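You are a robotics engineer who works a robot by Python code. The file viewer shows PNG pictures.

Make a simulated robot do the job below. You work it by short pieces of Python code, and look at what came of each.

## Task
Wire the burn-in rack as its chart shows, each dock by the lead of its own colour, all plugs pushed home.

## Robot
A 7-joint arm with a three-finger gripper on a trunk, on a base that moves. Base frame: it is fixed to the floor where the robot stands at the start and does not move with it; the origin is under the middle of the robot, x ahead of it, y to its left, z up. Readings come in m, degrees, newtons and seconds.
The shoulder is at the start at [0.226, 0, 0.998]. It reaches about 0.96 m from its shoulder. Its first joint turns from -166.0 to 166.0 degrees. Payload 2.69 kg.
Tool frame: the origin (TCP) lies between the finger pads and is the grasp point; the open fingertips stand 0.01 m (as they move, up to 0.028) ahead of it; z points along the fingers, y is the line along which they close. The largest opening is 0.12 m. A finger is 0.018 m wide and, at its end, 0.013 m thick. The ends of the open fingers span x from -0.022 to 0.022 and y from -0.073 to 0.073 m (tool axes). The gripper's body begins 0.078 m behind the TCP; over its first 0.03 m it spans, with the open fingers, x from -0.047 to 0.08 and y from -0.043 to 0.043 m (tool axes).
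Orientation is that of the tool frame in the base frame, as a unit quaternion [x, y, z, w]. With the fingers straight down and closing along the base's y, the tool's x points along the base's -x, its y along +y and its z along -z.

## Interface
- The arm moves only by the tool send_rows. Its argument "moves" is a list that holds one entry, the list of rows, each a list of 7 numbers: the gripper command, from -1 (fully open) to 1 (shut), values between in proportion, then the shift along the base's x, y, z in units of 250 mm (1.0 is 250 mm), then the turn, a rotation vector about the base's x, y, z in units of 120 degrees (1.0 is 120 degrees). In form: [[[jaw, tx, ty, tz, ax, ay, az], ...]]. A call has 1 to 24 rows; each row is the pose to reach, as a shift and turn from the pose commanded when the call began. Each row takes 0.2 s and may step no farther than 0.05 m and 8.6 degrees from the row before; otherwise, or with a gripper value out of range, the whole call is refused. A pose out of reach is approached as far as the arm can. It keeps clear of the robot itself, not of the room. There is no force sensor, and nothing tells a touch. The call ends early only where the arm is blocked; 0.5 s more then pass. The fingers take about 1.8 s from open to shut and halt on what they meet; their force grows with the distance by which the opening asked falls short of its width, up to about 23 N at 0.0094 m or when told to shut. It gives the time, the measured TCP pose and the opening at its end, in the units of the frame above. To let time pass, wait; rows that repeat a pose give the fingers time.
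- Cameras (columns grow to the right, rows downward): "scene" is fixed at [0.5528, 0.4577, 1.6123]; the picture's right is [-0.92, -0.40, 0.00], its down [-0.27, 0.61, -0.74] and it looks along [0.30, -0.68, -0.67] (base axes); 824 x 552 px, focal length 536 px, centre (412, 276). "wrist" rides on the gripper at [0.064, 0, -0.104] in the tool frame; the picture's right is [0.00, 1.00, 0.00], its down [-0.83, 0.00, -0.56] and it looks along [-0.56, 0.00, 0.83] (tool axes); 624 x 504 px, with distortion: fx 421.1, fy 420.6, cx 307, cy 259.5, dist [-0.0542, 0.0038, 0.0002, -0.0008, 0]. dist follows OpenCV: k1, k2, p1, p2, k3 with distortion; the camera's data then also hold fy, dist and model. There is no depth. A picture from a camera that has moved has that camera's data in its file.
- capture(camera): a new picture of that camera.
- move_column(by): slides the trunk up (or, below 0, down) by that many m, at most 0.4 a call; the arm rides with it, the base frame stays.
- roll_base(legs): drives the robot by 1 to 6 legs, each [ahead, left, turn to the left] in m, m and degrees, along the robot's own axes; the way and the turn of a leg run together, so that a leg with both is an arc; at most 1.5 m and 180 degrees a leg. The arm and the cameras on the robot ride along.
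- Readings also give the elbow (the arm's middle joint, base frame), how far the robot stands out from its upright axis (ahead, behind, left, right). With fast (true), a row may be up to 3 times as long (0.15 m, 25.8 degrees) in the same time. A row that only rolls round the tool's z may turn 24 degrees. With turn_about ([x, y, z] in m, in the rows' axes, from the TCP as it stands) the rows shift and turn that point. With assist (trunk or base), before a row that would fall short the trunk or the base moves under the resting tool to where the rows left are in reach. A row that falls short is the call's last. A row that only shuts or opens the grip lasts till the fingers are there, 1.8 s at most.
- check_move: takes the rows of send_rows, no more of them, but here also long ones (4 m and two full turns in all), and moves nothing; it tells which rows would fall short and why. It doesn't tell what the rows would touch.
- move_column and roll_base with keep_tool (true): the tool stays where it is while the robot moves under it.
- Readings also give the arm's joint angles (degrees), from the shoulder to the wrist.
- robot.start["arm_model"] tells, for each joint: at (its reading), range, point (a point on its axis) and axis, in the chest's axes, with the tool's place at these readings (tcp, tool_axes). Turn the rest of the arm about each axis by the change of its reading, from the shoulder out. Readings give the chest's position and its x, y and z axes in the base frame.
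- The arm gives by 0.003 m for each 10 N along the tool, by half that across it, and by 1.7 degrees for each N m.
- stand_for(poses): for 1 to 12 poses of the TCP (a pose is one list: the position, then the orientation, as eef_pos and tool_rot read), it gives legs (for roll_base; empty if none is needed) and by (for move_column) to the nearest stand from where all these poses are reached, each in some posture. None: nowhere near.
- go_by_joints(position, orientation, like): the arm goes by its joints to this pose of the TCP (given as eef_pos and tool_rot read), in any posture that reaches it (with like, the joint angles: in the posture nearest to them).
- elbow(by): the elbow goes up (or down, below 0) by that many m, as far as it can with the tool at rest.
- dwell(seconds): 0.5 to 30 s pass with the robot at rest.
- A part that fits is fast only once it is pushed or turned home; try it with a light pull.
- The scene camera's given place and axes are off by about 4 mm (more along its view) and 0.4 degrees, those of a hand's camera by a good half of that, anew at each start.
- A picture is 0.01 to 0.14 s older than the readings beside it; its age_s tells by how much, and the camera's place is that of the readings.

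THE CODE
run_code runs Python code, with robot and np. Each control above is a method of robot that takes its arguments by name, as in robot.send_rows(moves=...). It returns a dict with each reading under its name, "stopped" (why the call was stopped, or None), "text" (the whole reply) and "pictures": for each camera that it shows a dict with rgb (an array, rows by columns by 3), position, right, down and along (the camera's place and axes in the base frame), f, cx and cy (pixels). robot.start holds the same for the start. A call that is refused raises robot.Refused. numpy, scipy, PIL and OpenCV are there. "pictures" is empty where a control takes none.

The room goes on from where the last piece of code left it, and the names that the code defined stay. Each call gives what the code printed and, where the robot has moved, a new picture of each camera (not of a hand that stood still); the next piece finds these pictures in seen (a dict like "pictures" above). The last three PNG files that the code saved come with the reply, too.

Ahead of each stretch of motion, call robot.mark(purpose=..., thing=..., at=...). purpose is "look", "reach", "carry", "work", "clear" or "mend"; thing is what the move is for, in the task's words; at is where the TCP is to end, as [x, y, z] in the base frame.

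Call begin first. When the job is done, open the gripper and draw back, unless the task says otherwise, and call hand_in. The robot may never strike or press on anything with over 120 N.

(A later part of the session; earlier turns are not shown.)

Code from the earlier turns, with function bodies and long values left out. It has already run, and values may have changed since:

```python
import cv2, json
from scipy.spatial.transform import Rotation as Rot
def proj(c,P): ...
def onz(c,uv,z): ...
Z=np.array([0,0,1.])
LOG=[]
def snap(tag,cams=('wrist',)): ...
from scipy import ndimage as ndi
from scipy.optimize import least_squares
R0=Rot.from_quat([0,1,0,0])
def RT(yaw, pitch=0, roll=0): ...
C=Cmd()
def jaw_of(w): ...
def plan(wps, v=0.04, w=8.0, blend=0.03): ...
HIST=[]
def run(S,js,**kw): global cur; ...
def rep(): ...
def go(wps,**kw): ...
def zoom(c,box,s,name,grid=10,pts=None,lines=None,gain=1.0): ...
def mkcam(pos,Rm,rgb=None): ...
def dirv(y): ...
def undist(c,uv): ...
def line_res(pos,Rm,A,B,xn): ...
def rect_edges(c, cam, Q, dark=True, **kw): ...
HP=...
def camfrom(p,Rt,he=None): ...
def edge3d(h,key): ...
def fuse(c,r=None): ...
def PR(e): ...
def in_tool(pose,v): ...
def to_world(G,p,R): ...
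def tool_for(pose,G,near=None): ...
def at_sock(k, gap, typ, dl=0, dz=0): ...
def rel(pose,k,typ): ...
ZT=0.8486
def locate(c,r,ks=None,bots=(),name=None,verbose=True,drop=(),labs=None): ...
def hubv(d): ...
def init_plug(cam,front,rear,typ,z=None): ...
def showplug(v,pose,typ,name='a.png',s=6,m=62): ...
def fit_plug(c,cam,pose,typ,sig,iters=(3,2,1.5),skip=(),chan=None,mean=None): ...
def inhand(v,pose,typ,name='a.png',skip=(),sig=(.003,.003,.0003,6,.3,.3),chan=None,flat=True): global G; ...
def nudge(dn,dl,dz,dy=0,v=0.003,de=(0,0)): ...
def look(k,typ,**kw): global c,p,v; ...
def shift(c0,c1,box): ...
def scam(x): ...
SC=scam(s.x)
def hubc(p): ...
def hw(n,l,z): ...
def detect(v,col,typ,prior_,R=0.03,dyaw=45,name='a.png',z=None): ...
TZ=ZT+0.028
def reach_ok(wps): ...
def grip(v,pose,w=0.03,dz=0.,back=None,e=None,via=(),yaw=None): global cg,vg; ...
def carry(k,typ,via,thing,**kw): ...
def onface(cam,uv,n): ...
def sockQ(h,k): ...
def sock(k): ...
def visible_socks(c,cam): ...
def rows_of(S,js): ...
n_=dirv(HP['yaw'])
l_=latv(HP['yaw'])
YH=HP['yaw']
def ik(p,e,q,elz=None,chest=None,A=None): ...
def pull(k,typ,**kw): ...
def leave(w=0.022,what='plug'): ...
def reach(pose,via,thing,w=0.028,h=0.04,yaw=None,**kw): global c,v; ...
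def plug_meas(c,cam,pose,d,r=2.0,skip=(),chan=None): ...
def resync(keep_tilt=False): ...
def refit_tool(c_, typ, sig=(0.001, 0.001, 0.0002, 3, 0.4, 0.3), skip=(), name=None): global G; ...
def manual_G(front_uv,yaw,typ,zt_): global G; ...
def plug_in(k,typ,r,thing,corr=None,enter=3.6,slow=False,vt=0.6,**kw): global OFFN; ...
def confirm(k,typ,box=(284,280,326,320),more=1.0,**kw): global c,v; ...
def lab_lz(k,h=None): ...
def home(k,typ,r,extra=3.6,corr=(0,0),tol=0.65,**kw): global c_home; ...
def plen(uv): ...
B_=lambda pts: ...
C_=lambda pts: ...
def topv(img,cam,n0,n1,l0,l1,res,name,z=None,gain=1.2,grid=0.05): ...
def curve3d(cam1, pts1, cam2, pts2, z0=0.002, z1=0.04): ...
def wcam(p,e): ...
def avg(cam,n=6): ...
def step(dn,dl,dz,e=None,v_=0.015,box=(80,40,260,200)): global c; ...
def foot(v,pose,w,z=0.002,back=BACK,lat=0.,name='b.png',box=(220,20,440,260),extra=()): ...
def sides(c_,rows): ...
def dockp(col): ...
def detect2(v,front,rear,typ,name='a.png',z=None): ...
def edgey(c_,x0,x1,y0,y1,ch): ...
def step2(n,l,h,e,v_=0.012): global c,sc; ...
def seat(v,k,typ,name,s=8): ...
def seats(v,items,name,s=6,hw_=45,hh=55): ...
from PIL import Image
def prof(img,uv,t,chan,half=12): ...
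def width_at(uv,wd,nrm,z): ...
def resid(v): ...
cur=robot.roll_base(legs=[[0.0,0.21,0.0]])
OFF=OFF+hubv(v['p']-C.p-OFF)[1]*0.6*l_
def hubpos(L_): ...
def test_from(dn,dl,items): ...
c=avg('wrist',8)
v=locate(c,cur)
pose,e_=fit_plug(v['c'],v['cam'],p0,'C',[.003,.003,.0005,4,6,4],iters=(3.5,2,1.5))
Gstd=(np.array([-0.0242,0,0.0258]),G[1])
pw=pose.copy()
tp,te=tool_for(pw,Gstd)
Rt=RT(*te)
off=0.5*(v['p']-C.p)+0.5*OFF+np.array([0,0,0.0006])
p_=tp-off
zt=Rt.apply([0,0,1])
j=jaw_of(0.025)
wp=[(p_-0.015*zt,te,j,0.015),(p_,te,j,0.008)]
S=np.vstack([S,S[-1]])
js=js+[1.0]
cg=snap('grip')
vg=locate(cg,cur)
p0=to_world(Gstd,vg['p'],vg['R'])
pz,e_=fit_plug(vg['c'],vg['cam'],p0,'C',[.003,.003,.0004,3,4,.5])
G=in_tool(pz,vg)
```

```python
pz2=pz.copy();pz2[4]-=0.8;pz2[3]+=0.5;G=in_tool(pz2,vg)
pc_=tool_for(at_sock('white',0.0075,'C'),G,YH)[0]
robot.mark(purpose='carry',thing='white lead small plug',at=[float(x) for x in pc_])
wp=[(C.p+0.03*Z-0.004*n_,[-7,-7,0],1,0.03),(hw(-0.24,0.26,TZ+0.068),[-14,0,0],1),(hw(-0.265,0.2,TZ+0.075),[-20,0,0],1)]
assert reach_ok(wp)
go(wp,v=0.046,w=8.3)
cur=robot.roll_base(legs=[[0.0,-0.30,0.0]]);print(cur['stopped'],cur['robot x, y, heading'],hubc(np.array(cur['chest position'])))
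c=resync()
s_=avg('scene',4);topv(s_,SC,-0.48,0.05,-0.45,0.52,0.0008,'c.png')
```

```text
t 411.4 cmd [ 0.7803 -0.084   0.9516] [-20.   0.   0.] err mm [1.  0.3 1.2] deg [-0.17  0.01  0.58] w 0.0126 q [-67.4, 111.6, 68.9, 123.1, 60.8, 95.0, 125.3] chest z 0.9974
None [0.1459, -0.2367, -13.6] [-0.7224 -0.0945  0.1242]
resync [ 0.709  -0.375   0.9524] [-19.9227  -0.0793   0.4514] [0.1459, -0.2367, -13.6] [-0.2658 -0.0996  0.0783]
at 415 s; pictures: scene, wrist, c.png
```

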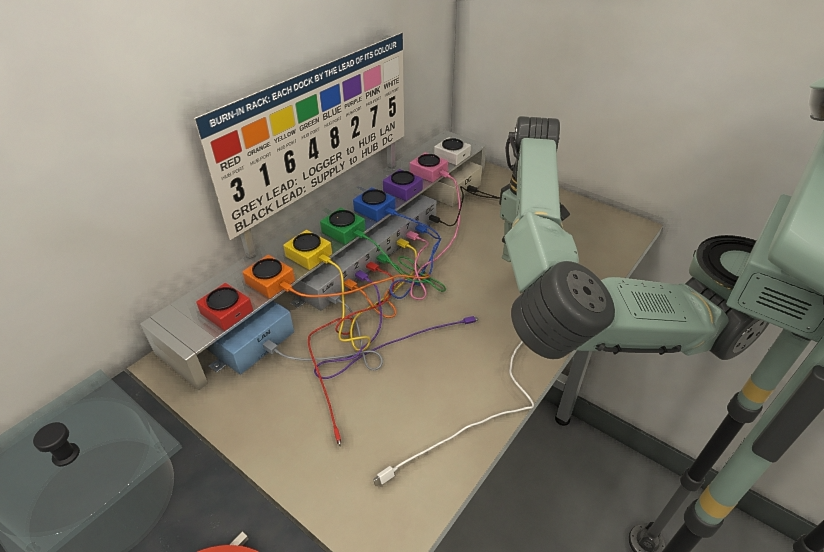

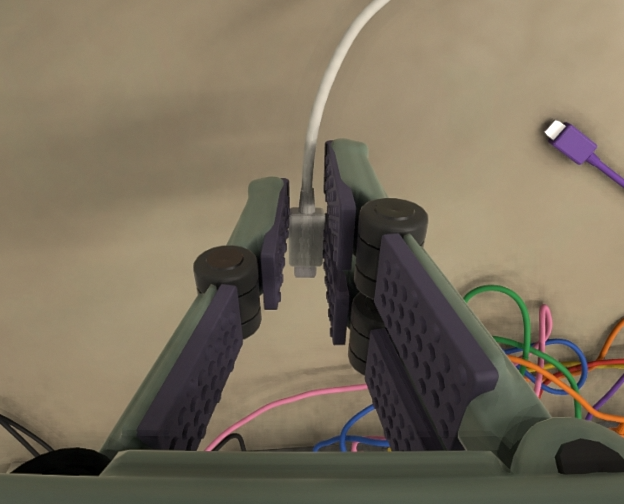

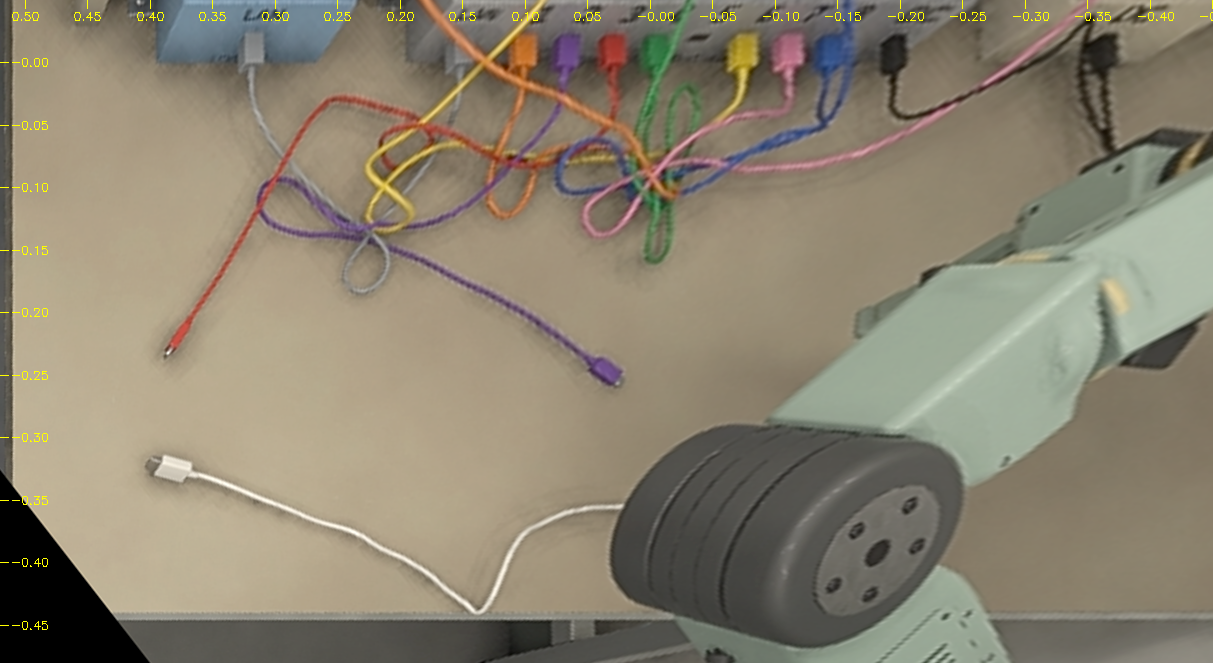

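```python
OFF=np.array([0.0008,0.0016,0.0])
via=[(hw(-0.27,-0.30,TZ+0.075),[-45,0,0],1),(hw(-0.23,-0.39,TZ+0.085),[-45,0,0],1),(hw(-0.075,-0.36,TZ+0.112),[-18,0,0],1)]
r=carry('white','C',via,'white lead small plug',pre=0.008,dzpre=0.008)
resid(v)
s_=avg('scene',4);topv(s_,SC,-0.48,0.05,-0.45,0.52,0.0008,'c.png')
```

```text
t 419.1 cmd [ 0.9014 -0.681   0.9717] [-12.8614  -1.127    0.    ] err mm [3.3 2.8 0.9] deg [0.12 0.17 0.35] w 0.0126 q [2.3, 109.6, 93.4, 38.3, 74.7, 104.1, 137.4] chest z 0.998
locate ['white'] [] d mm [-0.3  -0.52 -0.52] deg [ 0.  0. -0.] rms 1.1 off [1.17 2.13 0.92]
gap,lat,vert,yaw,pitch,roll [6.66 0.54 1.01 0.11 0.16 0.21]
[(('white', 0), -0.03), (('white', 1), -0.07), (('white', 2), -0.04), (('white', 3), -0.14)]
[] []
at 419 s; pictures: scene, wrist, a.png, c.png
```

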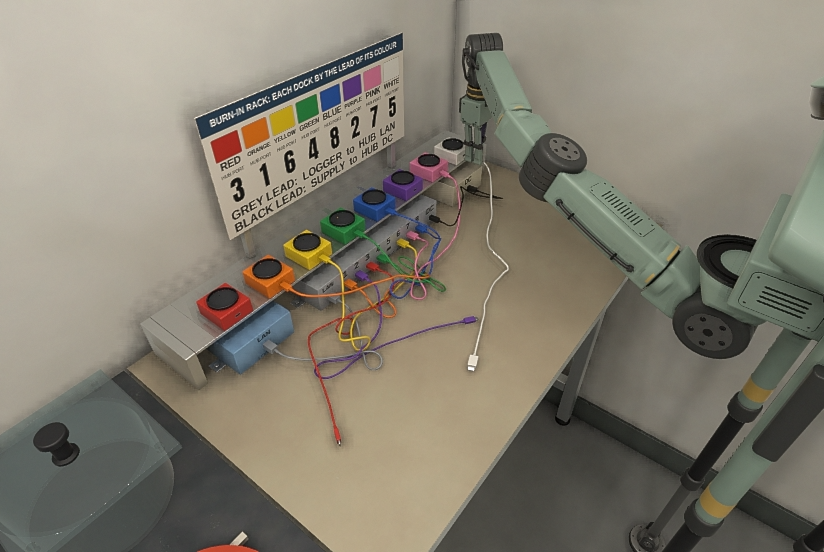

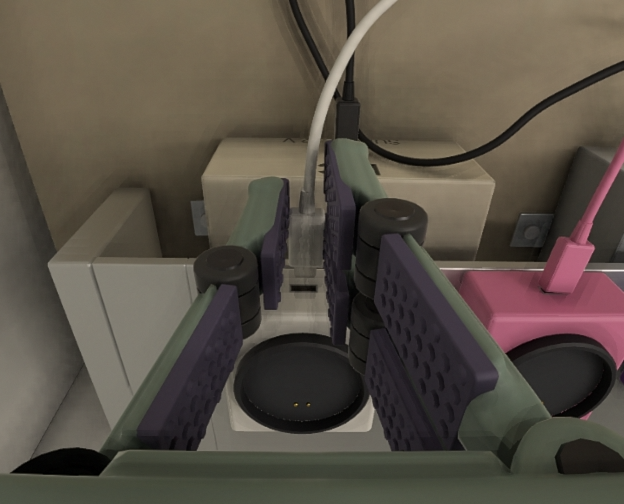

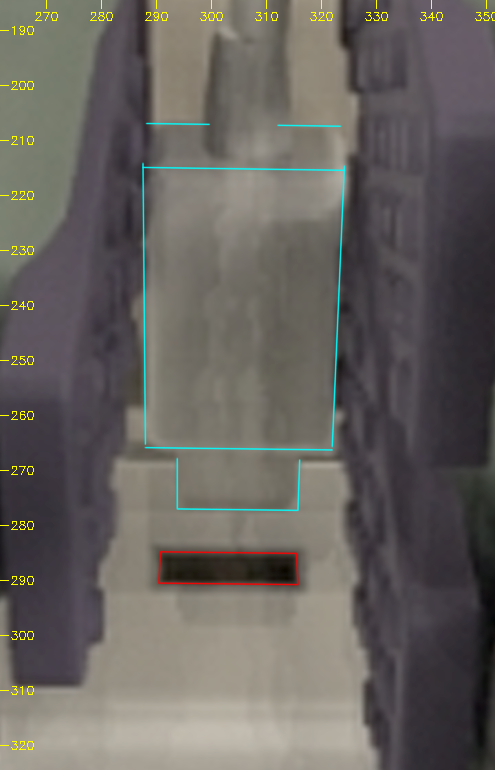

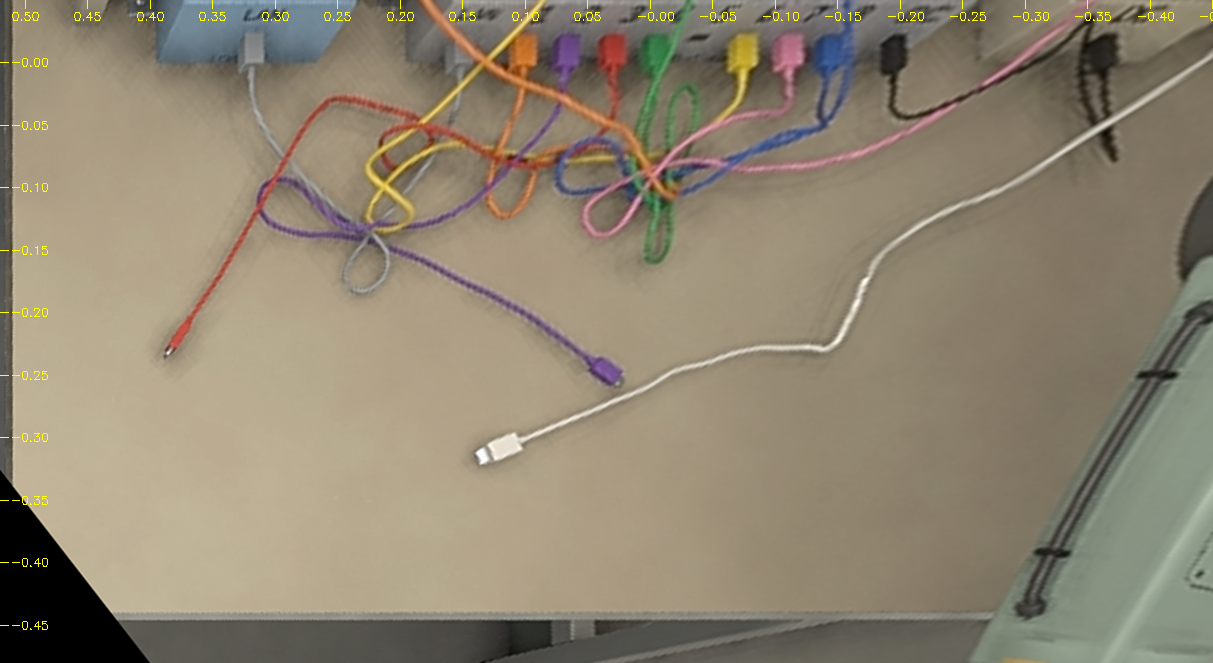

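```python
key='white'
robot.mark(purpose='work',thing='white lead small plug into white dock',at=[float(x) for x in C.p+0.0128*n_])
nudge(4.0,-0.5,-0.55)
r=look(key,'C',drop=[(key,0)],ks=['white']);resid(v)
def ringfit(L_):
    g=L_['rgb'].astype(float).max(2);g=ndi.gaussian_filter(g,0.6)
    pr=g[:,296:312].mean(1);d=np.gradient(pr)
    def edge(a,b,sgn):
        s=sgn*d[a:b];k=np.argmax(s);k=min(max(k,1),len(s)-2);return a+k+0.5*(s[k-1]-s[k+1])/(s[k-1]-2*s[k]+s[k+1])
    t=edge(322,340,-1);b=edge(415,436,1);return round(t,2),round(b,2),round(b-t,2)
for i in range(205,len(LOG)):
    L_=LOG[i]
    if L_['cam']=='wrist' and L_['tag']=='so' and hubpos(L_)[2]>0.09 and -0.012<hubpos(L_)[0]<0.0005: print(i,np.round(hubpos(L_),4),ringfit(L_))
```

```text
t 420.0 cmd [ 0.9052 -0.6825  0.9712] [-12.8614  -1.127    0.    ] err mm [1.9 2.3 0.4] deg [0.12 0.17 0.35] w 0.0126 q [3.4, 109.3, 93.7, 36.2, 75.1, 104.3, 138.5] chest z 0.998
locate ['white'] [] d mm [ 0.48  0.6  -1.11] deg [0. 0. 0.] rms 2.98 off [ 1.45  2.97 -0.48]
gap,lat,vert,yaw,pitch,roll [ 2.38  0.88 -0.95  0.12  0.16  0.21]
[(('white', 1), -0.38), (('white', 2), -0.02), (('white', 3), -0.55)]
[] []
208 [-0.008  -0.0513  0.0982] (np.float64(336.9), np.float64(433.25), np.float64(96.35))
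210 [-0.0037 -0.0498  0.0992] (np.float64(326.67), np.float64(426.21), np.float64(99.53))
219 [-0.008   0.0507  0.0971] (np.float64(335.21), np.float64(432.58), np.float64(97.37))
221 [-0.0029  0.0493  0.0979] (np.float64(327.75), np.float64(427.96), np.float64(100.21))
235 [-0.0079  0.2496  0.0993] (np.float64(333.76), np.float64(431.04), np.float64(97.29))
237 [-0.0041  0.2507  0.0972] (np.float64(328.67), np.float64(428.25), np.float64(99.58))
253 [-0.0042 -0.3482  0.0986] (np.float64(332.62), np.float64(433.29), np.float64(100.67))
255 [-0.0014 -0.3495  0.0976] (np.float64(326.87), np.float64(429.87), np.float64(103.0))
at 420 s; pictures: scene, wrist, a.png
```

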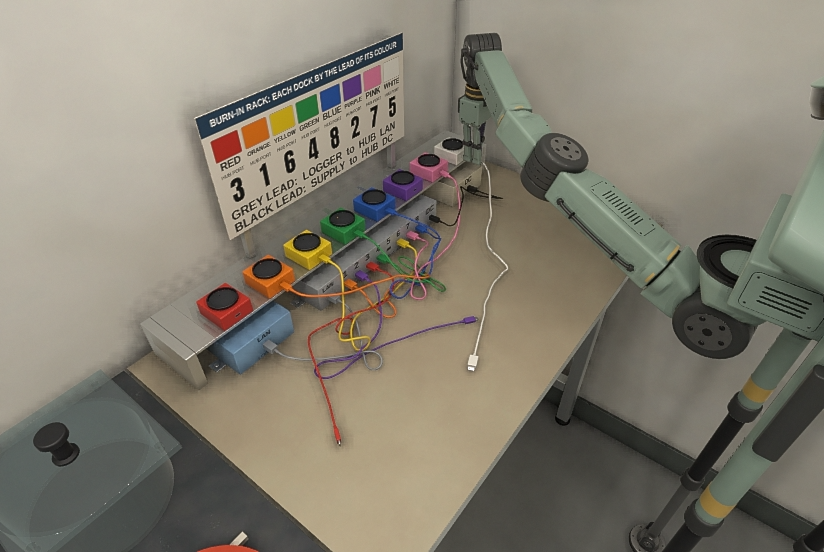

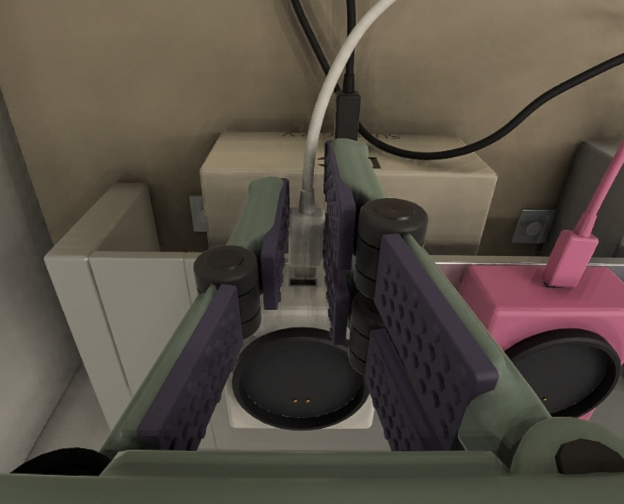

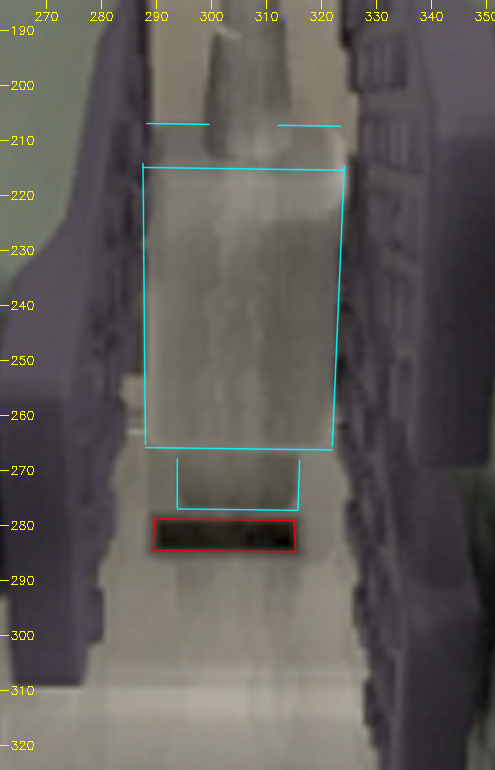

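```python
def ring_pts(L_,cam,k,par,rad=4,angs=None):
    s=sock(k);o=s[:3]+par[0]*n_+par[1]*Z+par[3]*l_
    g=ndi.gaussian_filter((L_['rgb'].astype(float).max(2)/255.)**1.0,0.5);out=[]
    for a in np.radians(angs):
        f=lambda a:o+par[2]*(np.cos(a)*n_+np.sin(a)*l_)
        u=proj(cam,np.array([f(a-0.02),f(a),f(a+0.02),o]));t=u[2]-u[0];t/=np.linalg.norm(t);nr=np.array([t[1],-t[0]])
        if nr@(u[1]-u[3])<0: nr=-nr
        if not(8<u[1][0]<616 and 8<u[1][1]<444): continue
        ss=np.arange(-rad,rad+.01,0.1);P_=u[1]+ss[:,None]*nr
        pr=ndi.map_coordinates(g,[P_[:,1],P_[:,0]],order=1);d=np.gradient(ndi.gaussian_filter1d(pr,4));i=np.argmax(d)
        if pr[:5].mean()<0.25 and pr[-5:].mean()>0.38 and 5<i<len(ss)-6: out.append((a,P_[i],nr))
    return out
def ring_res(cam,k,par,pts):
    s=sock(k);o=s[:3]+par[0]*n_+par[1]*Z+par[3]*l_
    if not pts: return np.zeros(0)
    u=proj(cam,np.array([o+par[2]*(np.cos(a)*n_+np.sin(a)*l_) for a,_,_ in pts]))
    return np.array([(q-uu)@nr for (a,q,nr),uu in zip(pts,u)])
refs=[]
for i,ks_,kk,labs_ in [(208,['green','blue','purple'],['blue','green','purple'],['2','DC']),(219,['5','green'],['green','yellow','blue'],['LAN','1','6','7']),(235,['red','orange'],['orange','red','yellow'],['LAN'])]:
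    L_=LOG[i];h_=min(HIST,key=lambda h:np.linalg.norm(np.array(h[2]['eef_pos'])-np.array(L_['eef_pos'])))
    vv=locate(L_,h_[2],ks=ks_,labs=labs_);refs.append((L_,vv,kk))
vv=refs[1][1];s=sock('green')
for z in (0.018,0.022,0.026):
    q=onz(vv['cam'],[(305,432.6),(237,385),(373,385)],s[2]+z);print(z,[(np.round((x-s[:3])@n_,4),np.round((x-s[:3])@l_,4)) for x in q])
```

```text
locate ['green', 'blue', 'purple'] ['2', 'DC'] d mm [ 0.37  0.21 -0.4 ] deg [-0.06 -0.01 -0.06] rms 2.06 off [ -5.72 301.18   0.98]
locate ['5', 'green'] ['LAN', '1', '6', '7'] d mm [0.13 0.47 0.33] deg [-0.11 -0.18 -0.  ] rms 1.83 off [ -4.75 402.49   0.75]
locate ['red', 'orange'] ['LAN'] d mm [ 0.46 -0.23 -0.15] deg [ 0.02 -0.   -0.03] rms 2.33 off [ -4.14 602.17   0.7 ]
0.018 [(np.float64(0.0677), np.float64(0.0001)), (np.float64(0.0345), np.float64(-0.0274)), (np.float64(0.0351), np.float64(0.0276))]
0.022 [(np.float64(0.0615), np.float64(0.0)), (np.float64(0.0296), np.float64(-0.0265)), (np.float64(0.0301), np.float64(0.0266))]
0.026 [(np.float64(0.0554), np.float64(0.0)), (np.float64(0.0246), np.float64(-0.0255)), (np.float64(0.0252), np.float64(0.0255))]
at 420 s; pictures: none, as the robot has not moved
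```

```python
par=np.array([0.0345,0.021,0.0275,0.]);ANG=np.arange(-100,101,4.)
for it in range(3):
    obs=[(vv['cam'],k,ring_pts(L_,vv['cam'],k,par,rad=5 if it==0 else 3,angs=ANG)) for L_,vv,kk in refs for k in kk]
    s_=least_squares(lambda y:np.concatenate([ring_res(cm,k,y,pt) for cm,k,pt in obs]),par,x_scale=1e-3,loss='soft_l1',f_scale=0.3);par=s_.x
    print(par,np.sqrt((s_.fun**2).mean()),[(k,len(pt),round(float(ring_res(cm,k,par,pt).mean()),2)) for cm,k,pt in obs if pt])
RPAR=par.copy()
def locate_r(c,r,own,nb,sock_edges=True,verbose=True):
    p0,Rt=fuse(c,r);x=np.zeros(6);mk=lambda x:camfrom(p0+x[:3],Rot.from_rotvec(x[3:])*Rt)
    for it in range(3):
        cam=mkcam(*mk(x));O=[(k,ring_pts(c,cam,k,RPAR,rad=5 if it==0 else 3,angs=ANG)) for k in [own]+list(nb)];E=[]
        if sock_edges and it>0:
            for i,pt in enumerate(rect_edges(c,cam,sockQ(HP,own),r=2,step=1.5,trim=0.25)):
                if len(pt): E.append((('s',own,i),undist(c,pt),pt))
        def f(x):
            cm=mk(x);cam=mkcam(*cm)
            e=[np.mean(line_res(*cm,*edge3d(HP,e[0]),e[1])) for e in E]
            es=np.array([(e[0]-e[2])/2,(e[1]-e[3])/2])/0.15 if len(e)==4 else np.zeros(0)
            return np.concatenate([x[:3]/0.0008,x[3:]/0.0008,es]+[ring_res(cam,k,RPAR,pt)/0.9 for k,pt in O])
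        s=least_squares(f,x,x_scale=1e-3,loss='soft_l1');x=s.x
    v=dict(c=c,r=r,E=E,B=[],p=p0+x[:3],R=Rot.from_rotvec(x[3:])*Rt,cam=mkcam(*mk(x),c['rgb']),ks=[own])
    if verbose: print('locate_r d mm',np.round(x[:3]*1e3,2),'deg',np.round(np.degrees(x[3:]),2),[(k,len(pt),round(float(ring_res(v['cam'],k,RPAR,pt).mean()),2)) for k,pt in O if pt],'off',np.round(hubv(v['p']-C.p)*1e3,2))
    return v
c=avg('wrist',6)
for se in (True,False):
    v=locate_r(c,cur,'white',['pink'],se);print(np.round(rel(to_world(G,v['p'],v['R']),'white','C'),2))
```

```text
[ 0.0351  0.0217  0.0265 -0.0001] 0.9447858024532592 [('blue', 37, -0.26), ('green', 13, -0.29), ('purple', 10, -0.05), ('green', 36, 0.32), ('yellow', 14, 0.41), ('blue', 26, 0.63), ('orange', 43, -0.09), ('red', 16, -0.56), ('yellow', 29, 0.52)]
[ 0.0351  0.0218  0.0265 -0.0001] 0.4352446948417136 [('blue', 38, -0.22), ('green', 14, -0.31), ('purple', 16, -0.1), ('green', 36, 0.34), ('yellow', 15, 0.35), ('blue', 27, 0.63), ('orange', 44, -0.09), ('red', 15, -0.13), ('yellow', 30, -0.06)]
[ 0.0351  0.0218  0.0265 -0.0001] 0.41474011172680747 [('blue', 38, -0.22), ('green', 14, -0.3), ('purple', 16, -0.12), ('green', 36, 0.35), ('yellow', 15, 0.34), ('blue', 27, 0.63), ('orange', 44, -0.08), ('red', 15, -0.14), ('yellow', 29, -0.14)]
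locate_r d mm [-0.32  0.76  0.03] deg [-0.01 -0.   -0.01] [('white', 44, -0.05), ('pink', 9, 0.12)] off [0.63 2.94 0.66]
[3.2  0.84 0.19 0.1  0.17 0.2 ]
locate_r d mm [-0.04  0.56 -0.11] deg [ 0.01 -0.   -0.  ] [('white', 44, 0.04), ('pink', 9, -0.08)] off [0.95 2.81 0.52]
[2.88 0.72 0.05 0.12 0.16 0.22]
at 420 s; pictures: none, as the robot has not moved
```

```python
locate_s=locate
locate=lambda c,r,**kw: locate_r(c,r,'white',['pink'],False)
v=locate(c,cur);r=rel(to_world(G,v['p'],v['R']),'white','C')
try: r=plug_in(key,'C',r,None,corr=(0.85,-0.25),enter=3.3,slow=True)
finally: locate_w=locate;locate=locate_s
```

```text
locate_r d mm [-0.04  0.56 -0.11] deg [ 0.01 -0.   -0.  ] [('white', 44, 0.04), ('pink', 9, -0.08)] off [0.95 2.81 0.52]
t 421.0 cmd [ 0.9114 -0.6848  0.9714] [-12.9428  -1.127    0.    ] err mm [-1.5  3.1  1.4] deg [ 0.09 -0.53  0.39] w 0.0126 q [6.0, 108.9, 94.4, 31.0, 75.7, 105.3, 141.2] chest z 0.9999
locate_r d mm [ 0.38 -0.43 -0.  ] deg [-0.  0. -0.] [('white', 42, 0.02), ('pink', 11, 0.01)] off [-1.75  2.43  1.12]
gap,lat,vert,yaw,pitch,roll [-0.68 -0.55  0.55  0.   -0.53  0.23]
DID NOT ENTER
at 421 s; pictures: scene, wrist, a.png
```

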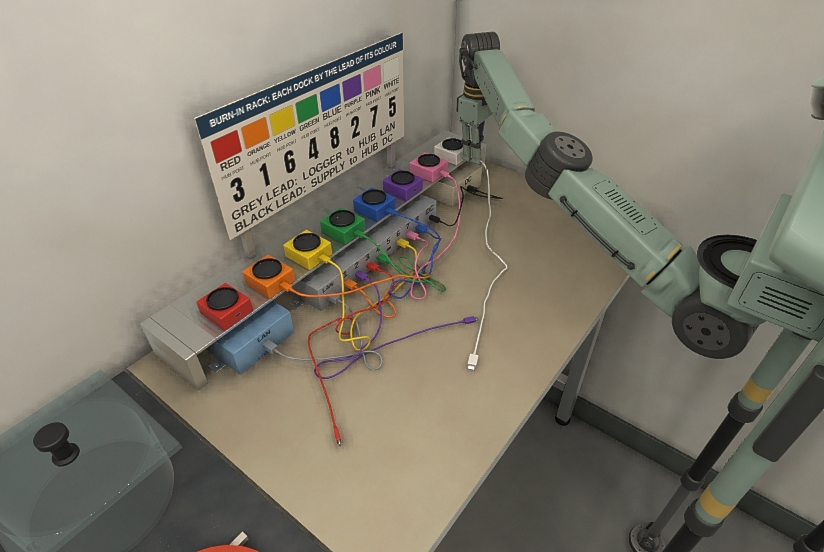

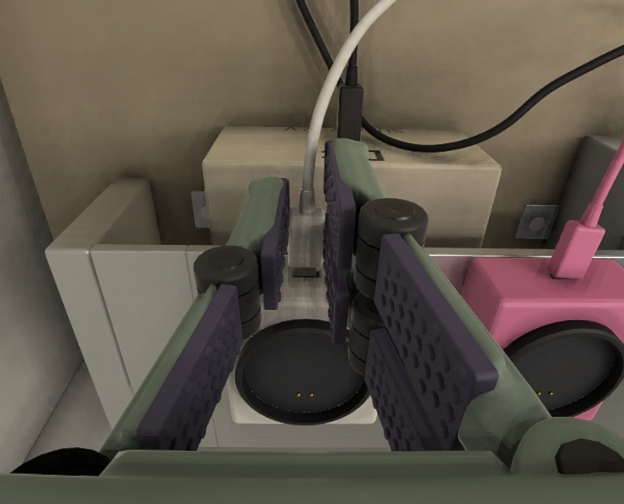

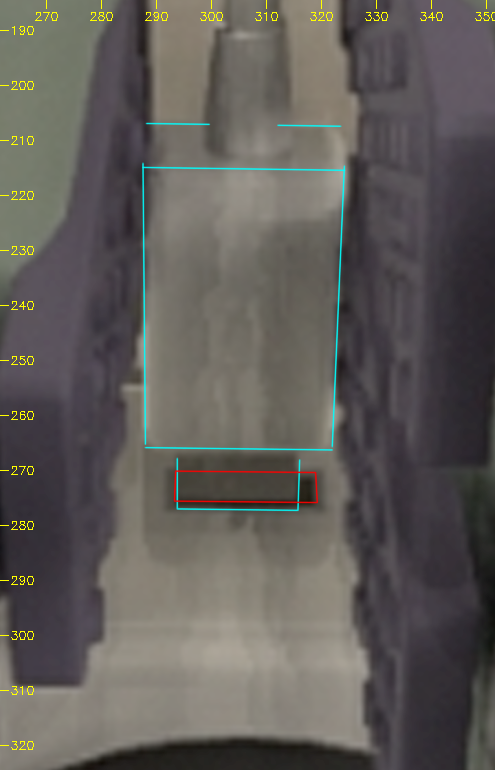

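```python
locate=locate_w
try:
    nudge(0.5,0.75,-0.1);r=look(key,'C')
finally: locate=locate_s
```

```text
t 421.6 cmd [ 0.912  -0.6842  0.9713] [-12.9428  -1.127    0.    ] err mm [-2.1  2.8  0.2] deg [ 0.09 -0.29  0.3 ] w 0.0126 q [6.1, 108.9, 94.5, 30.6, 75.7, 105.3, 141.5] chest z 0.9999
locate_r d mm [-0.11 -0.92 -0.27] deg [-0.  0. -0.] [('white', 41, 0.01), ('pink', 8, 0.03)] off [-1.92  1.81  1.03]
gap,lat,vert,yaw,pitch,roll [-1.12 -0.47  0.48  0.   -0.29  0.15]
at 422 s; pictures: scene, wrist, a.png
```

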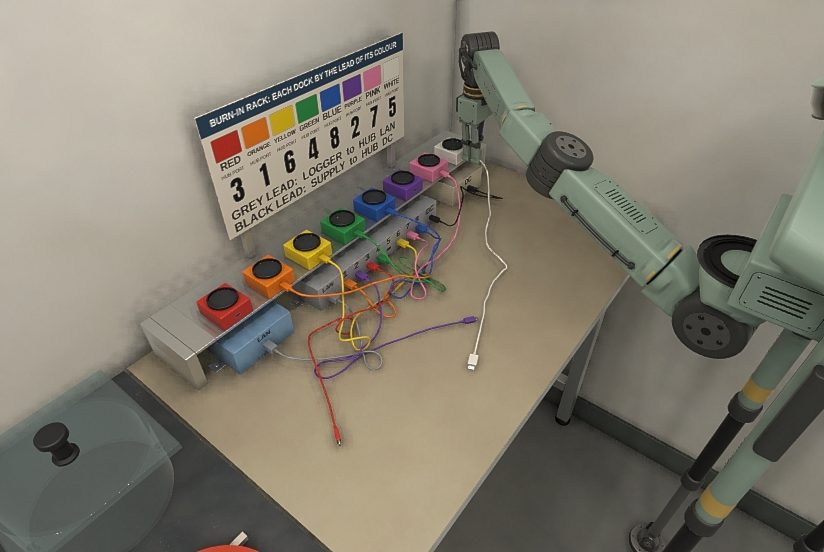

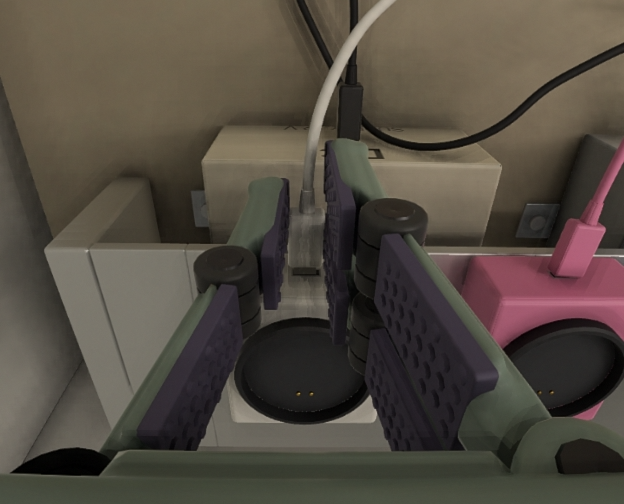

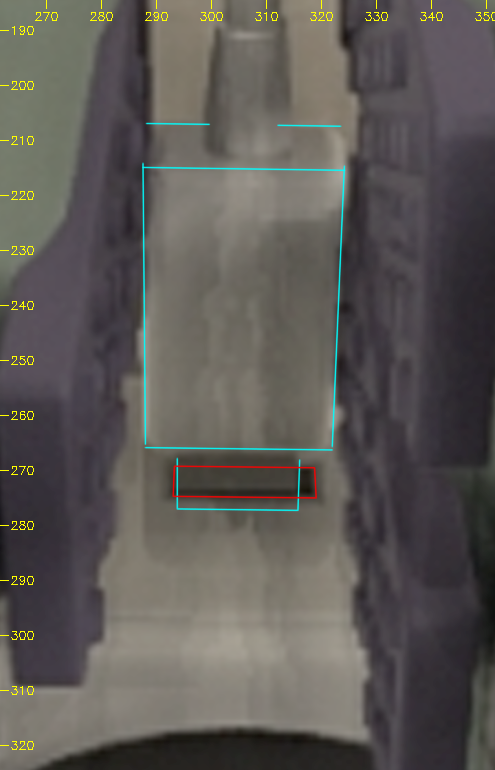

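```python
locate=locate_w;OFFN=0.7
try: r=home(key,'C',r,corr=(-0.2,0))
finally: locate=locate_s
c=avg('wrist',8);zoom(c,(284,180,328,325),7,'b.png',grid=10,gain=1.0)
v=locate_w(c,cur);seats(v,[('pink','C')],'c.png',s=8,hw_=45,hh=50)
```

```text
t 422.5 cmd [ 0.9177 -0.6854  0.9713] [-12.9428  -1.127    0.    ] err mm [-1.4  3.   1.5] deg [ 0.09 -0.77  0.48] w 0.0126 q [9.2, 108.4, 95.4, 24.4, 76.7, 106.3, 144.7] chest z 0.9999
locate_r d mm [ 0.08 -0.99 -0.7 ] deg [-0.02  0.01  0.01] [('white', 38, -0.04), ('pink', 11, 0.14)] off [-2.43  1.9   0.94]
gap,lat,vert,yaw,pitch,roll [-6.13 -0.1   0.15  0.01 -0.78  0.3 ]
press 21 N; shoulder gap -0.06
t 423.2 cmd [ 0.9136 -0.6844  0.9713] [-12.9428  -1.127    0.    ] err mm [2.4 2.1 1.2] deg [-0.03 -0.06  0.33] w 0.0126 q [7.2, 108.7, 94.8, 28.5, 76.3, 105.3, 142.7] chest z 0.9999
locate_r d mm [-0.36 -0.2  -0.35] deg [-0.  0.  0.] [('white', 39, 0.01), ('pink', 14, 0.02)] off [0.84 2.12 0.94]
gap,lat,vert,yaw,pitch,roll [-5.6   0.01  0.51 -0.11 -0.07  0.18]
pull 1 N; shoulder gap 0.21
locate_r d mm [-0.3  -0.22 -0.39] deg [-0.  0.  0.] [('white', 39, 0.01), ('pink', 11, 0.01)] off [0.9  2.12 0.9 ]
at 423 s; pictures: scene, wrist, a.png, b.png, c.png
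```

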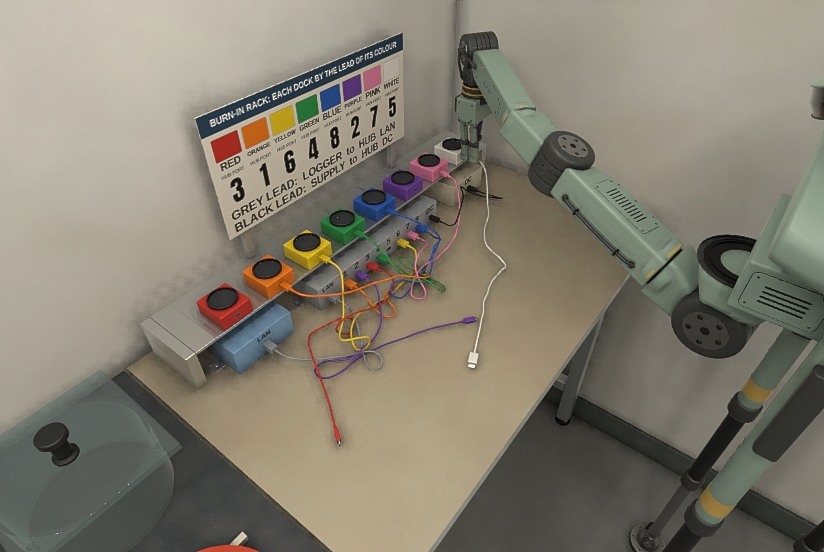

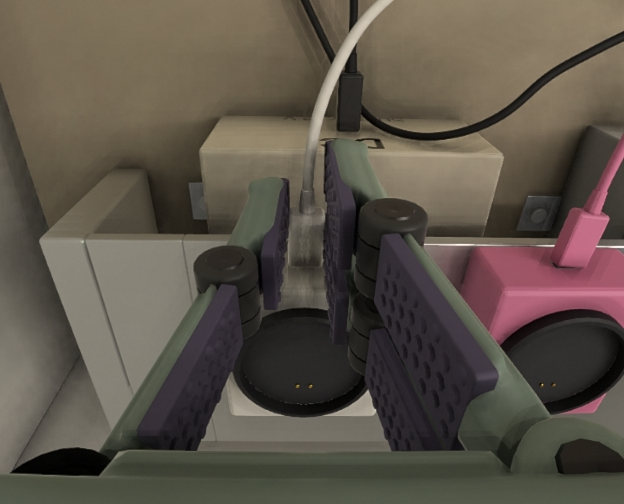

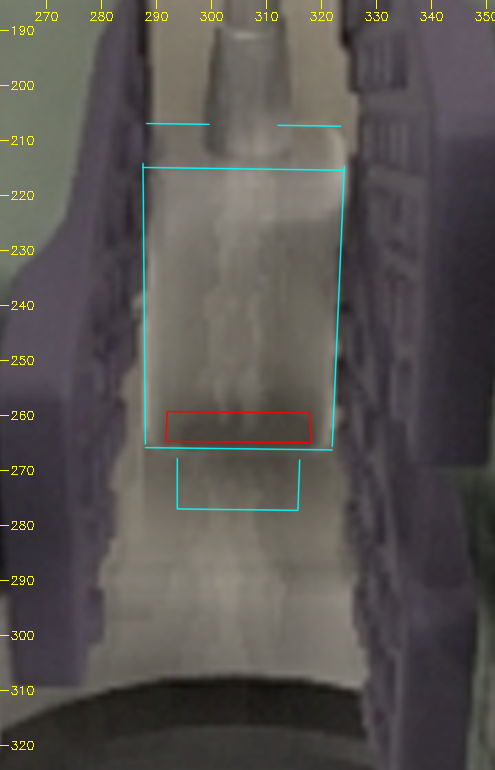

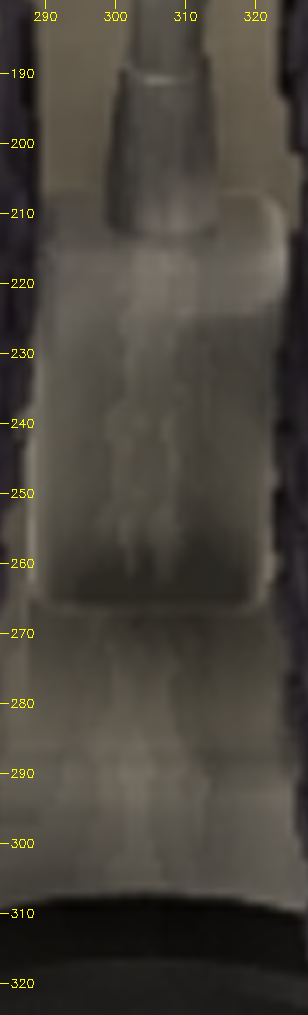

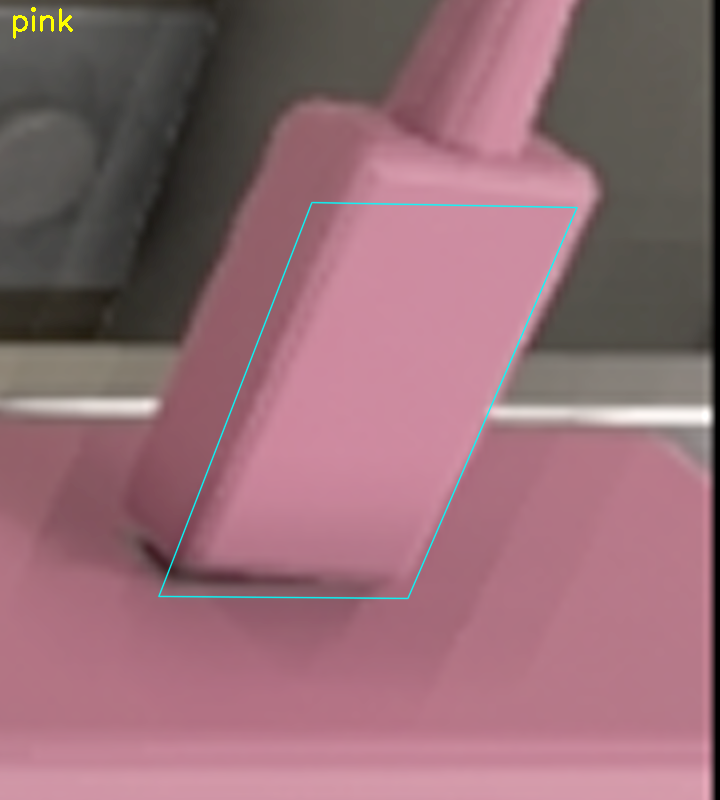

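```python
c0=c;nudge(-0.8,0,0);c=snap('so');v=locate_w(c,cur);print('face shift px',np.round(shift(c0,c,(284,295,326,325)),2))
s_=avg('scene',6);zoom(s_,(455,340,495,380),18,'a.png',grid=5,gain=1.0)
```

```text
t 423.6 cmd [ 0.9129 -0.6842  0.9713] [-12.9428  -1.127    0.    ] err mm [3.  1.9 1.1] deg [0.2  0.05 0.34] w 0.0126 q [6.8, 108.8, 94.7, 29.2, 76.2, 105.0, 142.2] chest z 0.9998
locate_r d mm [-0.37 -0.45 -0.83] deg [-0.  0. -0.] [('white', 39, 0.02), ('pink', 16, 0.0)] off [1.77 1.92 0.73]
face shift px [-0.09  0.04]
at 424 s; pictures: scene, wrist, a.png
```

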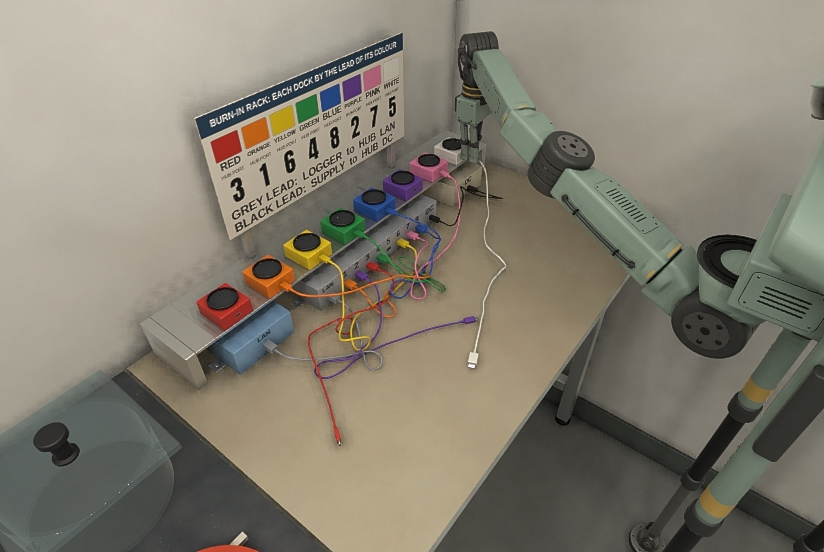

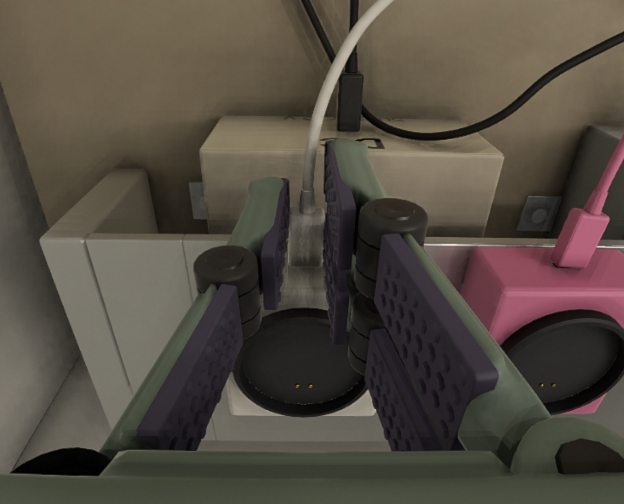

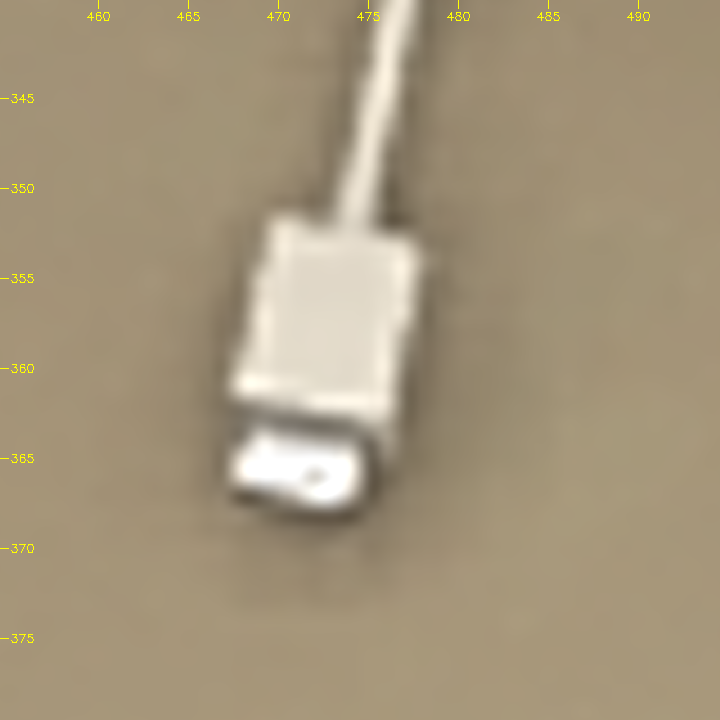

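```python
pose=init_plug(SC,(471.9,362),(473.7,352.3),'A');print(pose,hubc(pose))
yw=pose[3]
w0=leave(0.022,'white lead small plug')
via0=[w0,(hw(-0.07,-0.32,TZ+0.15),[-5,0,0],jaw_of(0.028)),(hw(-0.25,-0.02,TZ+0.11),[70,0,0],jaw_of(0.028))]
reach(pose,via0,'white lead big plug',w=0.028,h=0.035,yaw=yw)
c=avg('wrist',4);v=locate(c,cur)
pose=detect(v,'white','A',pose)
```

```text
[  0.7181  -0.1454   0.8528 101.37     0.       0.    ] [-0.3111  0.1258 -0.0212]
t 428.3 cmd [ 0.7221 -0.1707  0.9122] [101.37   0.     0.  ] err mm [ 2.8  2.3 -1.4] deg [ 0.24 -0.02  0.57] w 0.0275 q [-96.8, 107.4, 74.8, 122.1, 66.8, 93.4, 36.5] chest z 0.9968
locate [] [] d mm [0. 0. 0.] deg [0. 0. 0.] rms 0.0 off [ 1.62  2.87 -1.05]
locate [] [] d mm [0. 0. 0.] deg [0. 0. 0.] rms 0.0 off [ 1.62  2.87 -1.05]
detect white A score 0.95 [ 0.7178 -0.1454  0.8527 99.9029 -0.1112  0.0032] fit 1.36 hub [-0.3114  0.1256]
at 428 s; pictures: scene, wrist, a.png
```

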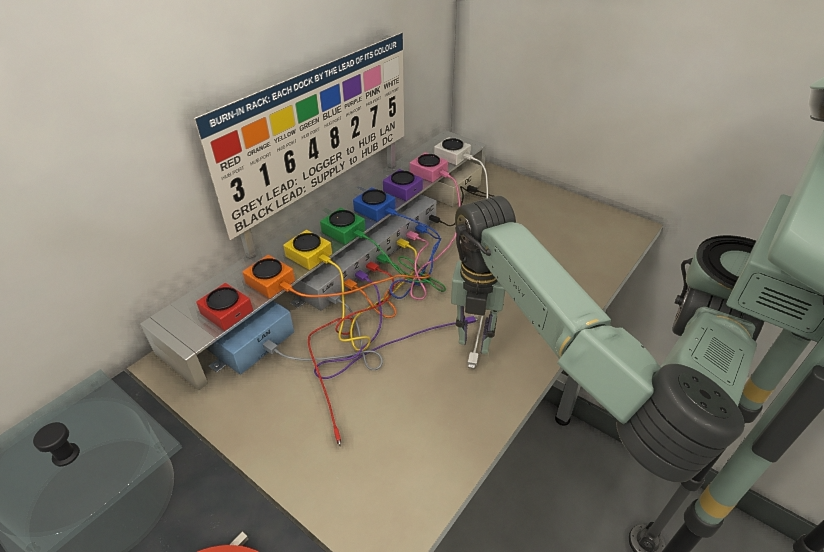

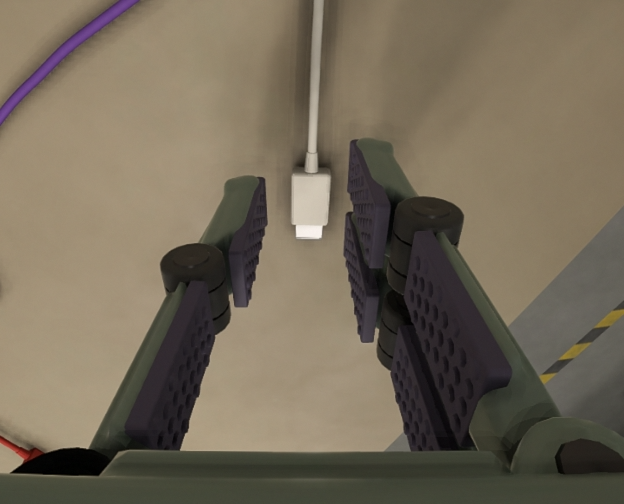

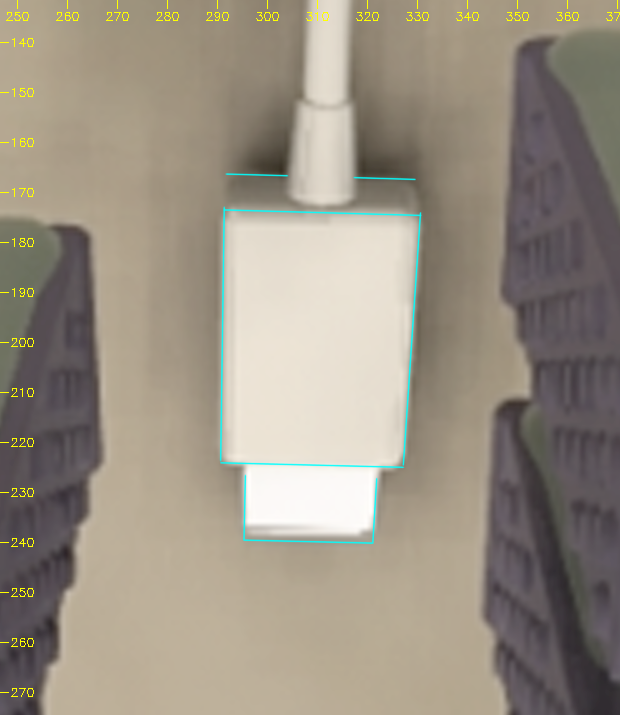

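```python
tiles=[]
for i,L_ in enumerate(LOG):
    if L_['cam']=='wrist' and L_['tag']=='grip' and 0.0155<L_['gripper_width']<0.0166:
        t=zoom(L_,(278,195,334,300),4,None,grid=0,gain=1.0);cv2.putText(t,str(i),(10,30),0,0.7,(255,255,0),2);tiles.append(t)
print(len(tiles));Image.fromarray(np.hstack(tiles[:9])).save('b.png')
# the sockets
tiles=[]
for i in (208,219):
    L_=LOG[i];tiles.append(zoom(L_,((345,125,405,175) if i==208 else (140,130,200,180)),8,None,grid=0,gain=1.5))
Image.fromarray(np.hstack(tiles)).save('c.png')
```

```text
7
at 428 s; pictures: b.png, c.png
```

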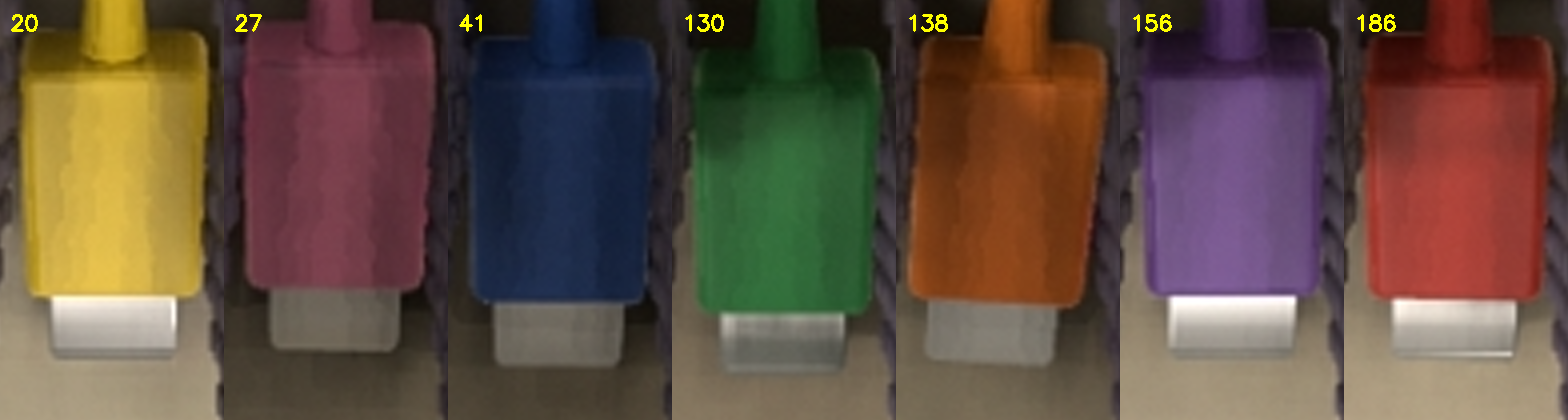

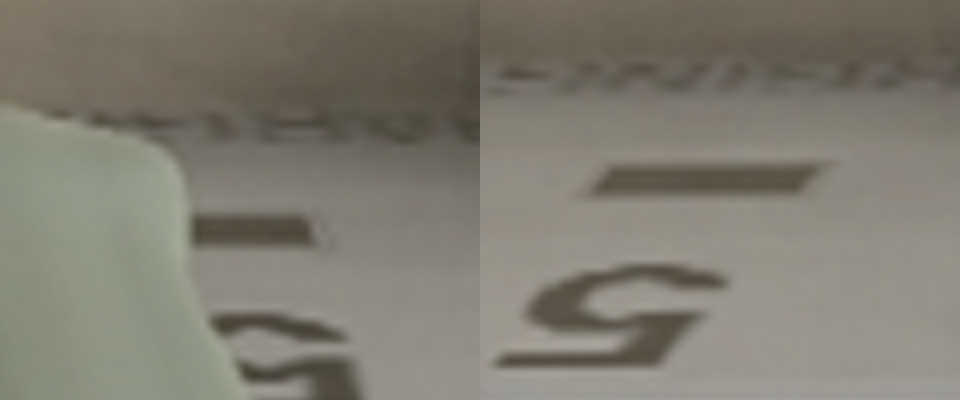

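```python
grip(v,pose,0.028,dz=-0.0004)
pz=inhand(vg,pose,'A','b.png')
```

```text
t 430.2 cmd [ 0.7204 -0.1712  0.8773] [99.9029  0.      0.    ] err mm [1.7 2.  1.2] deg [-0.09  0.04  0.48] w 0.0161 q [-96.8, 105.1, 78.4, 124.7, 70.7, 91.0, 37.0] chest z 0.9968
locate [] [] d mm [0. 0. 0.] deg [0. 0. 0.] rms 0.0 off [1.01 2.37 0.55]
in hand [-24.59  -0.2   25.52] ypr [-0.34 -0.38 -0.48] z 0.00378 fit 1.31
at 430 s; pictures: scene, wrist, b.png
```

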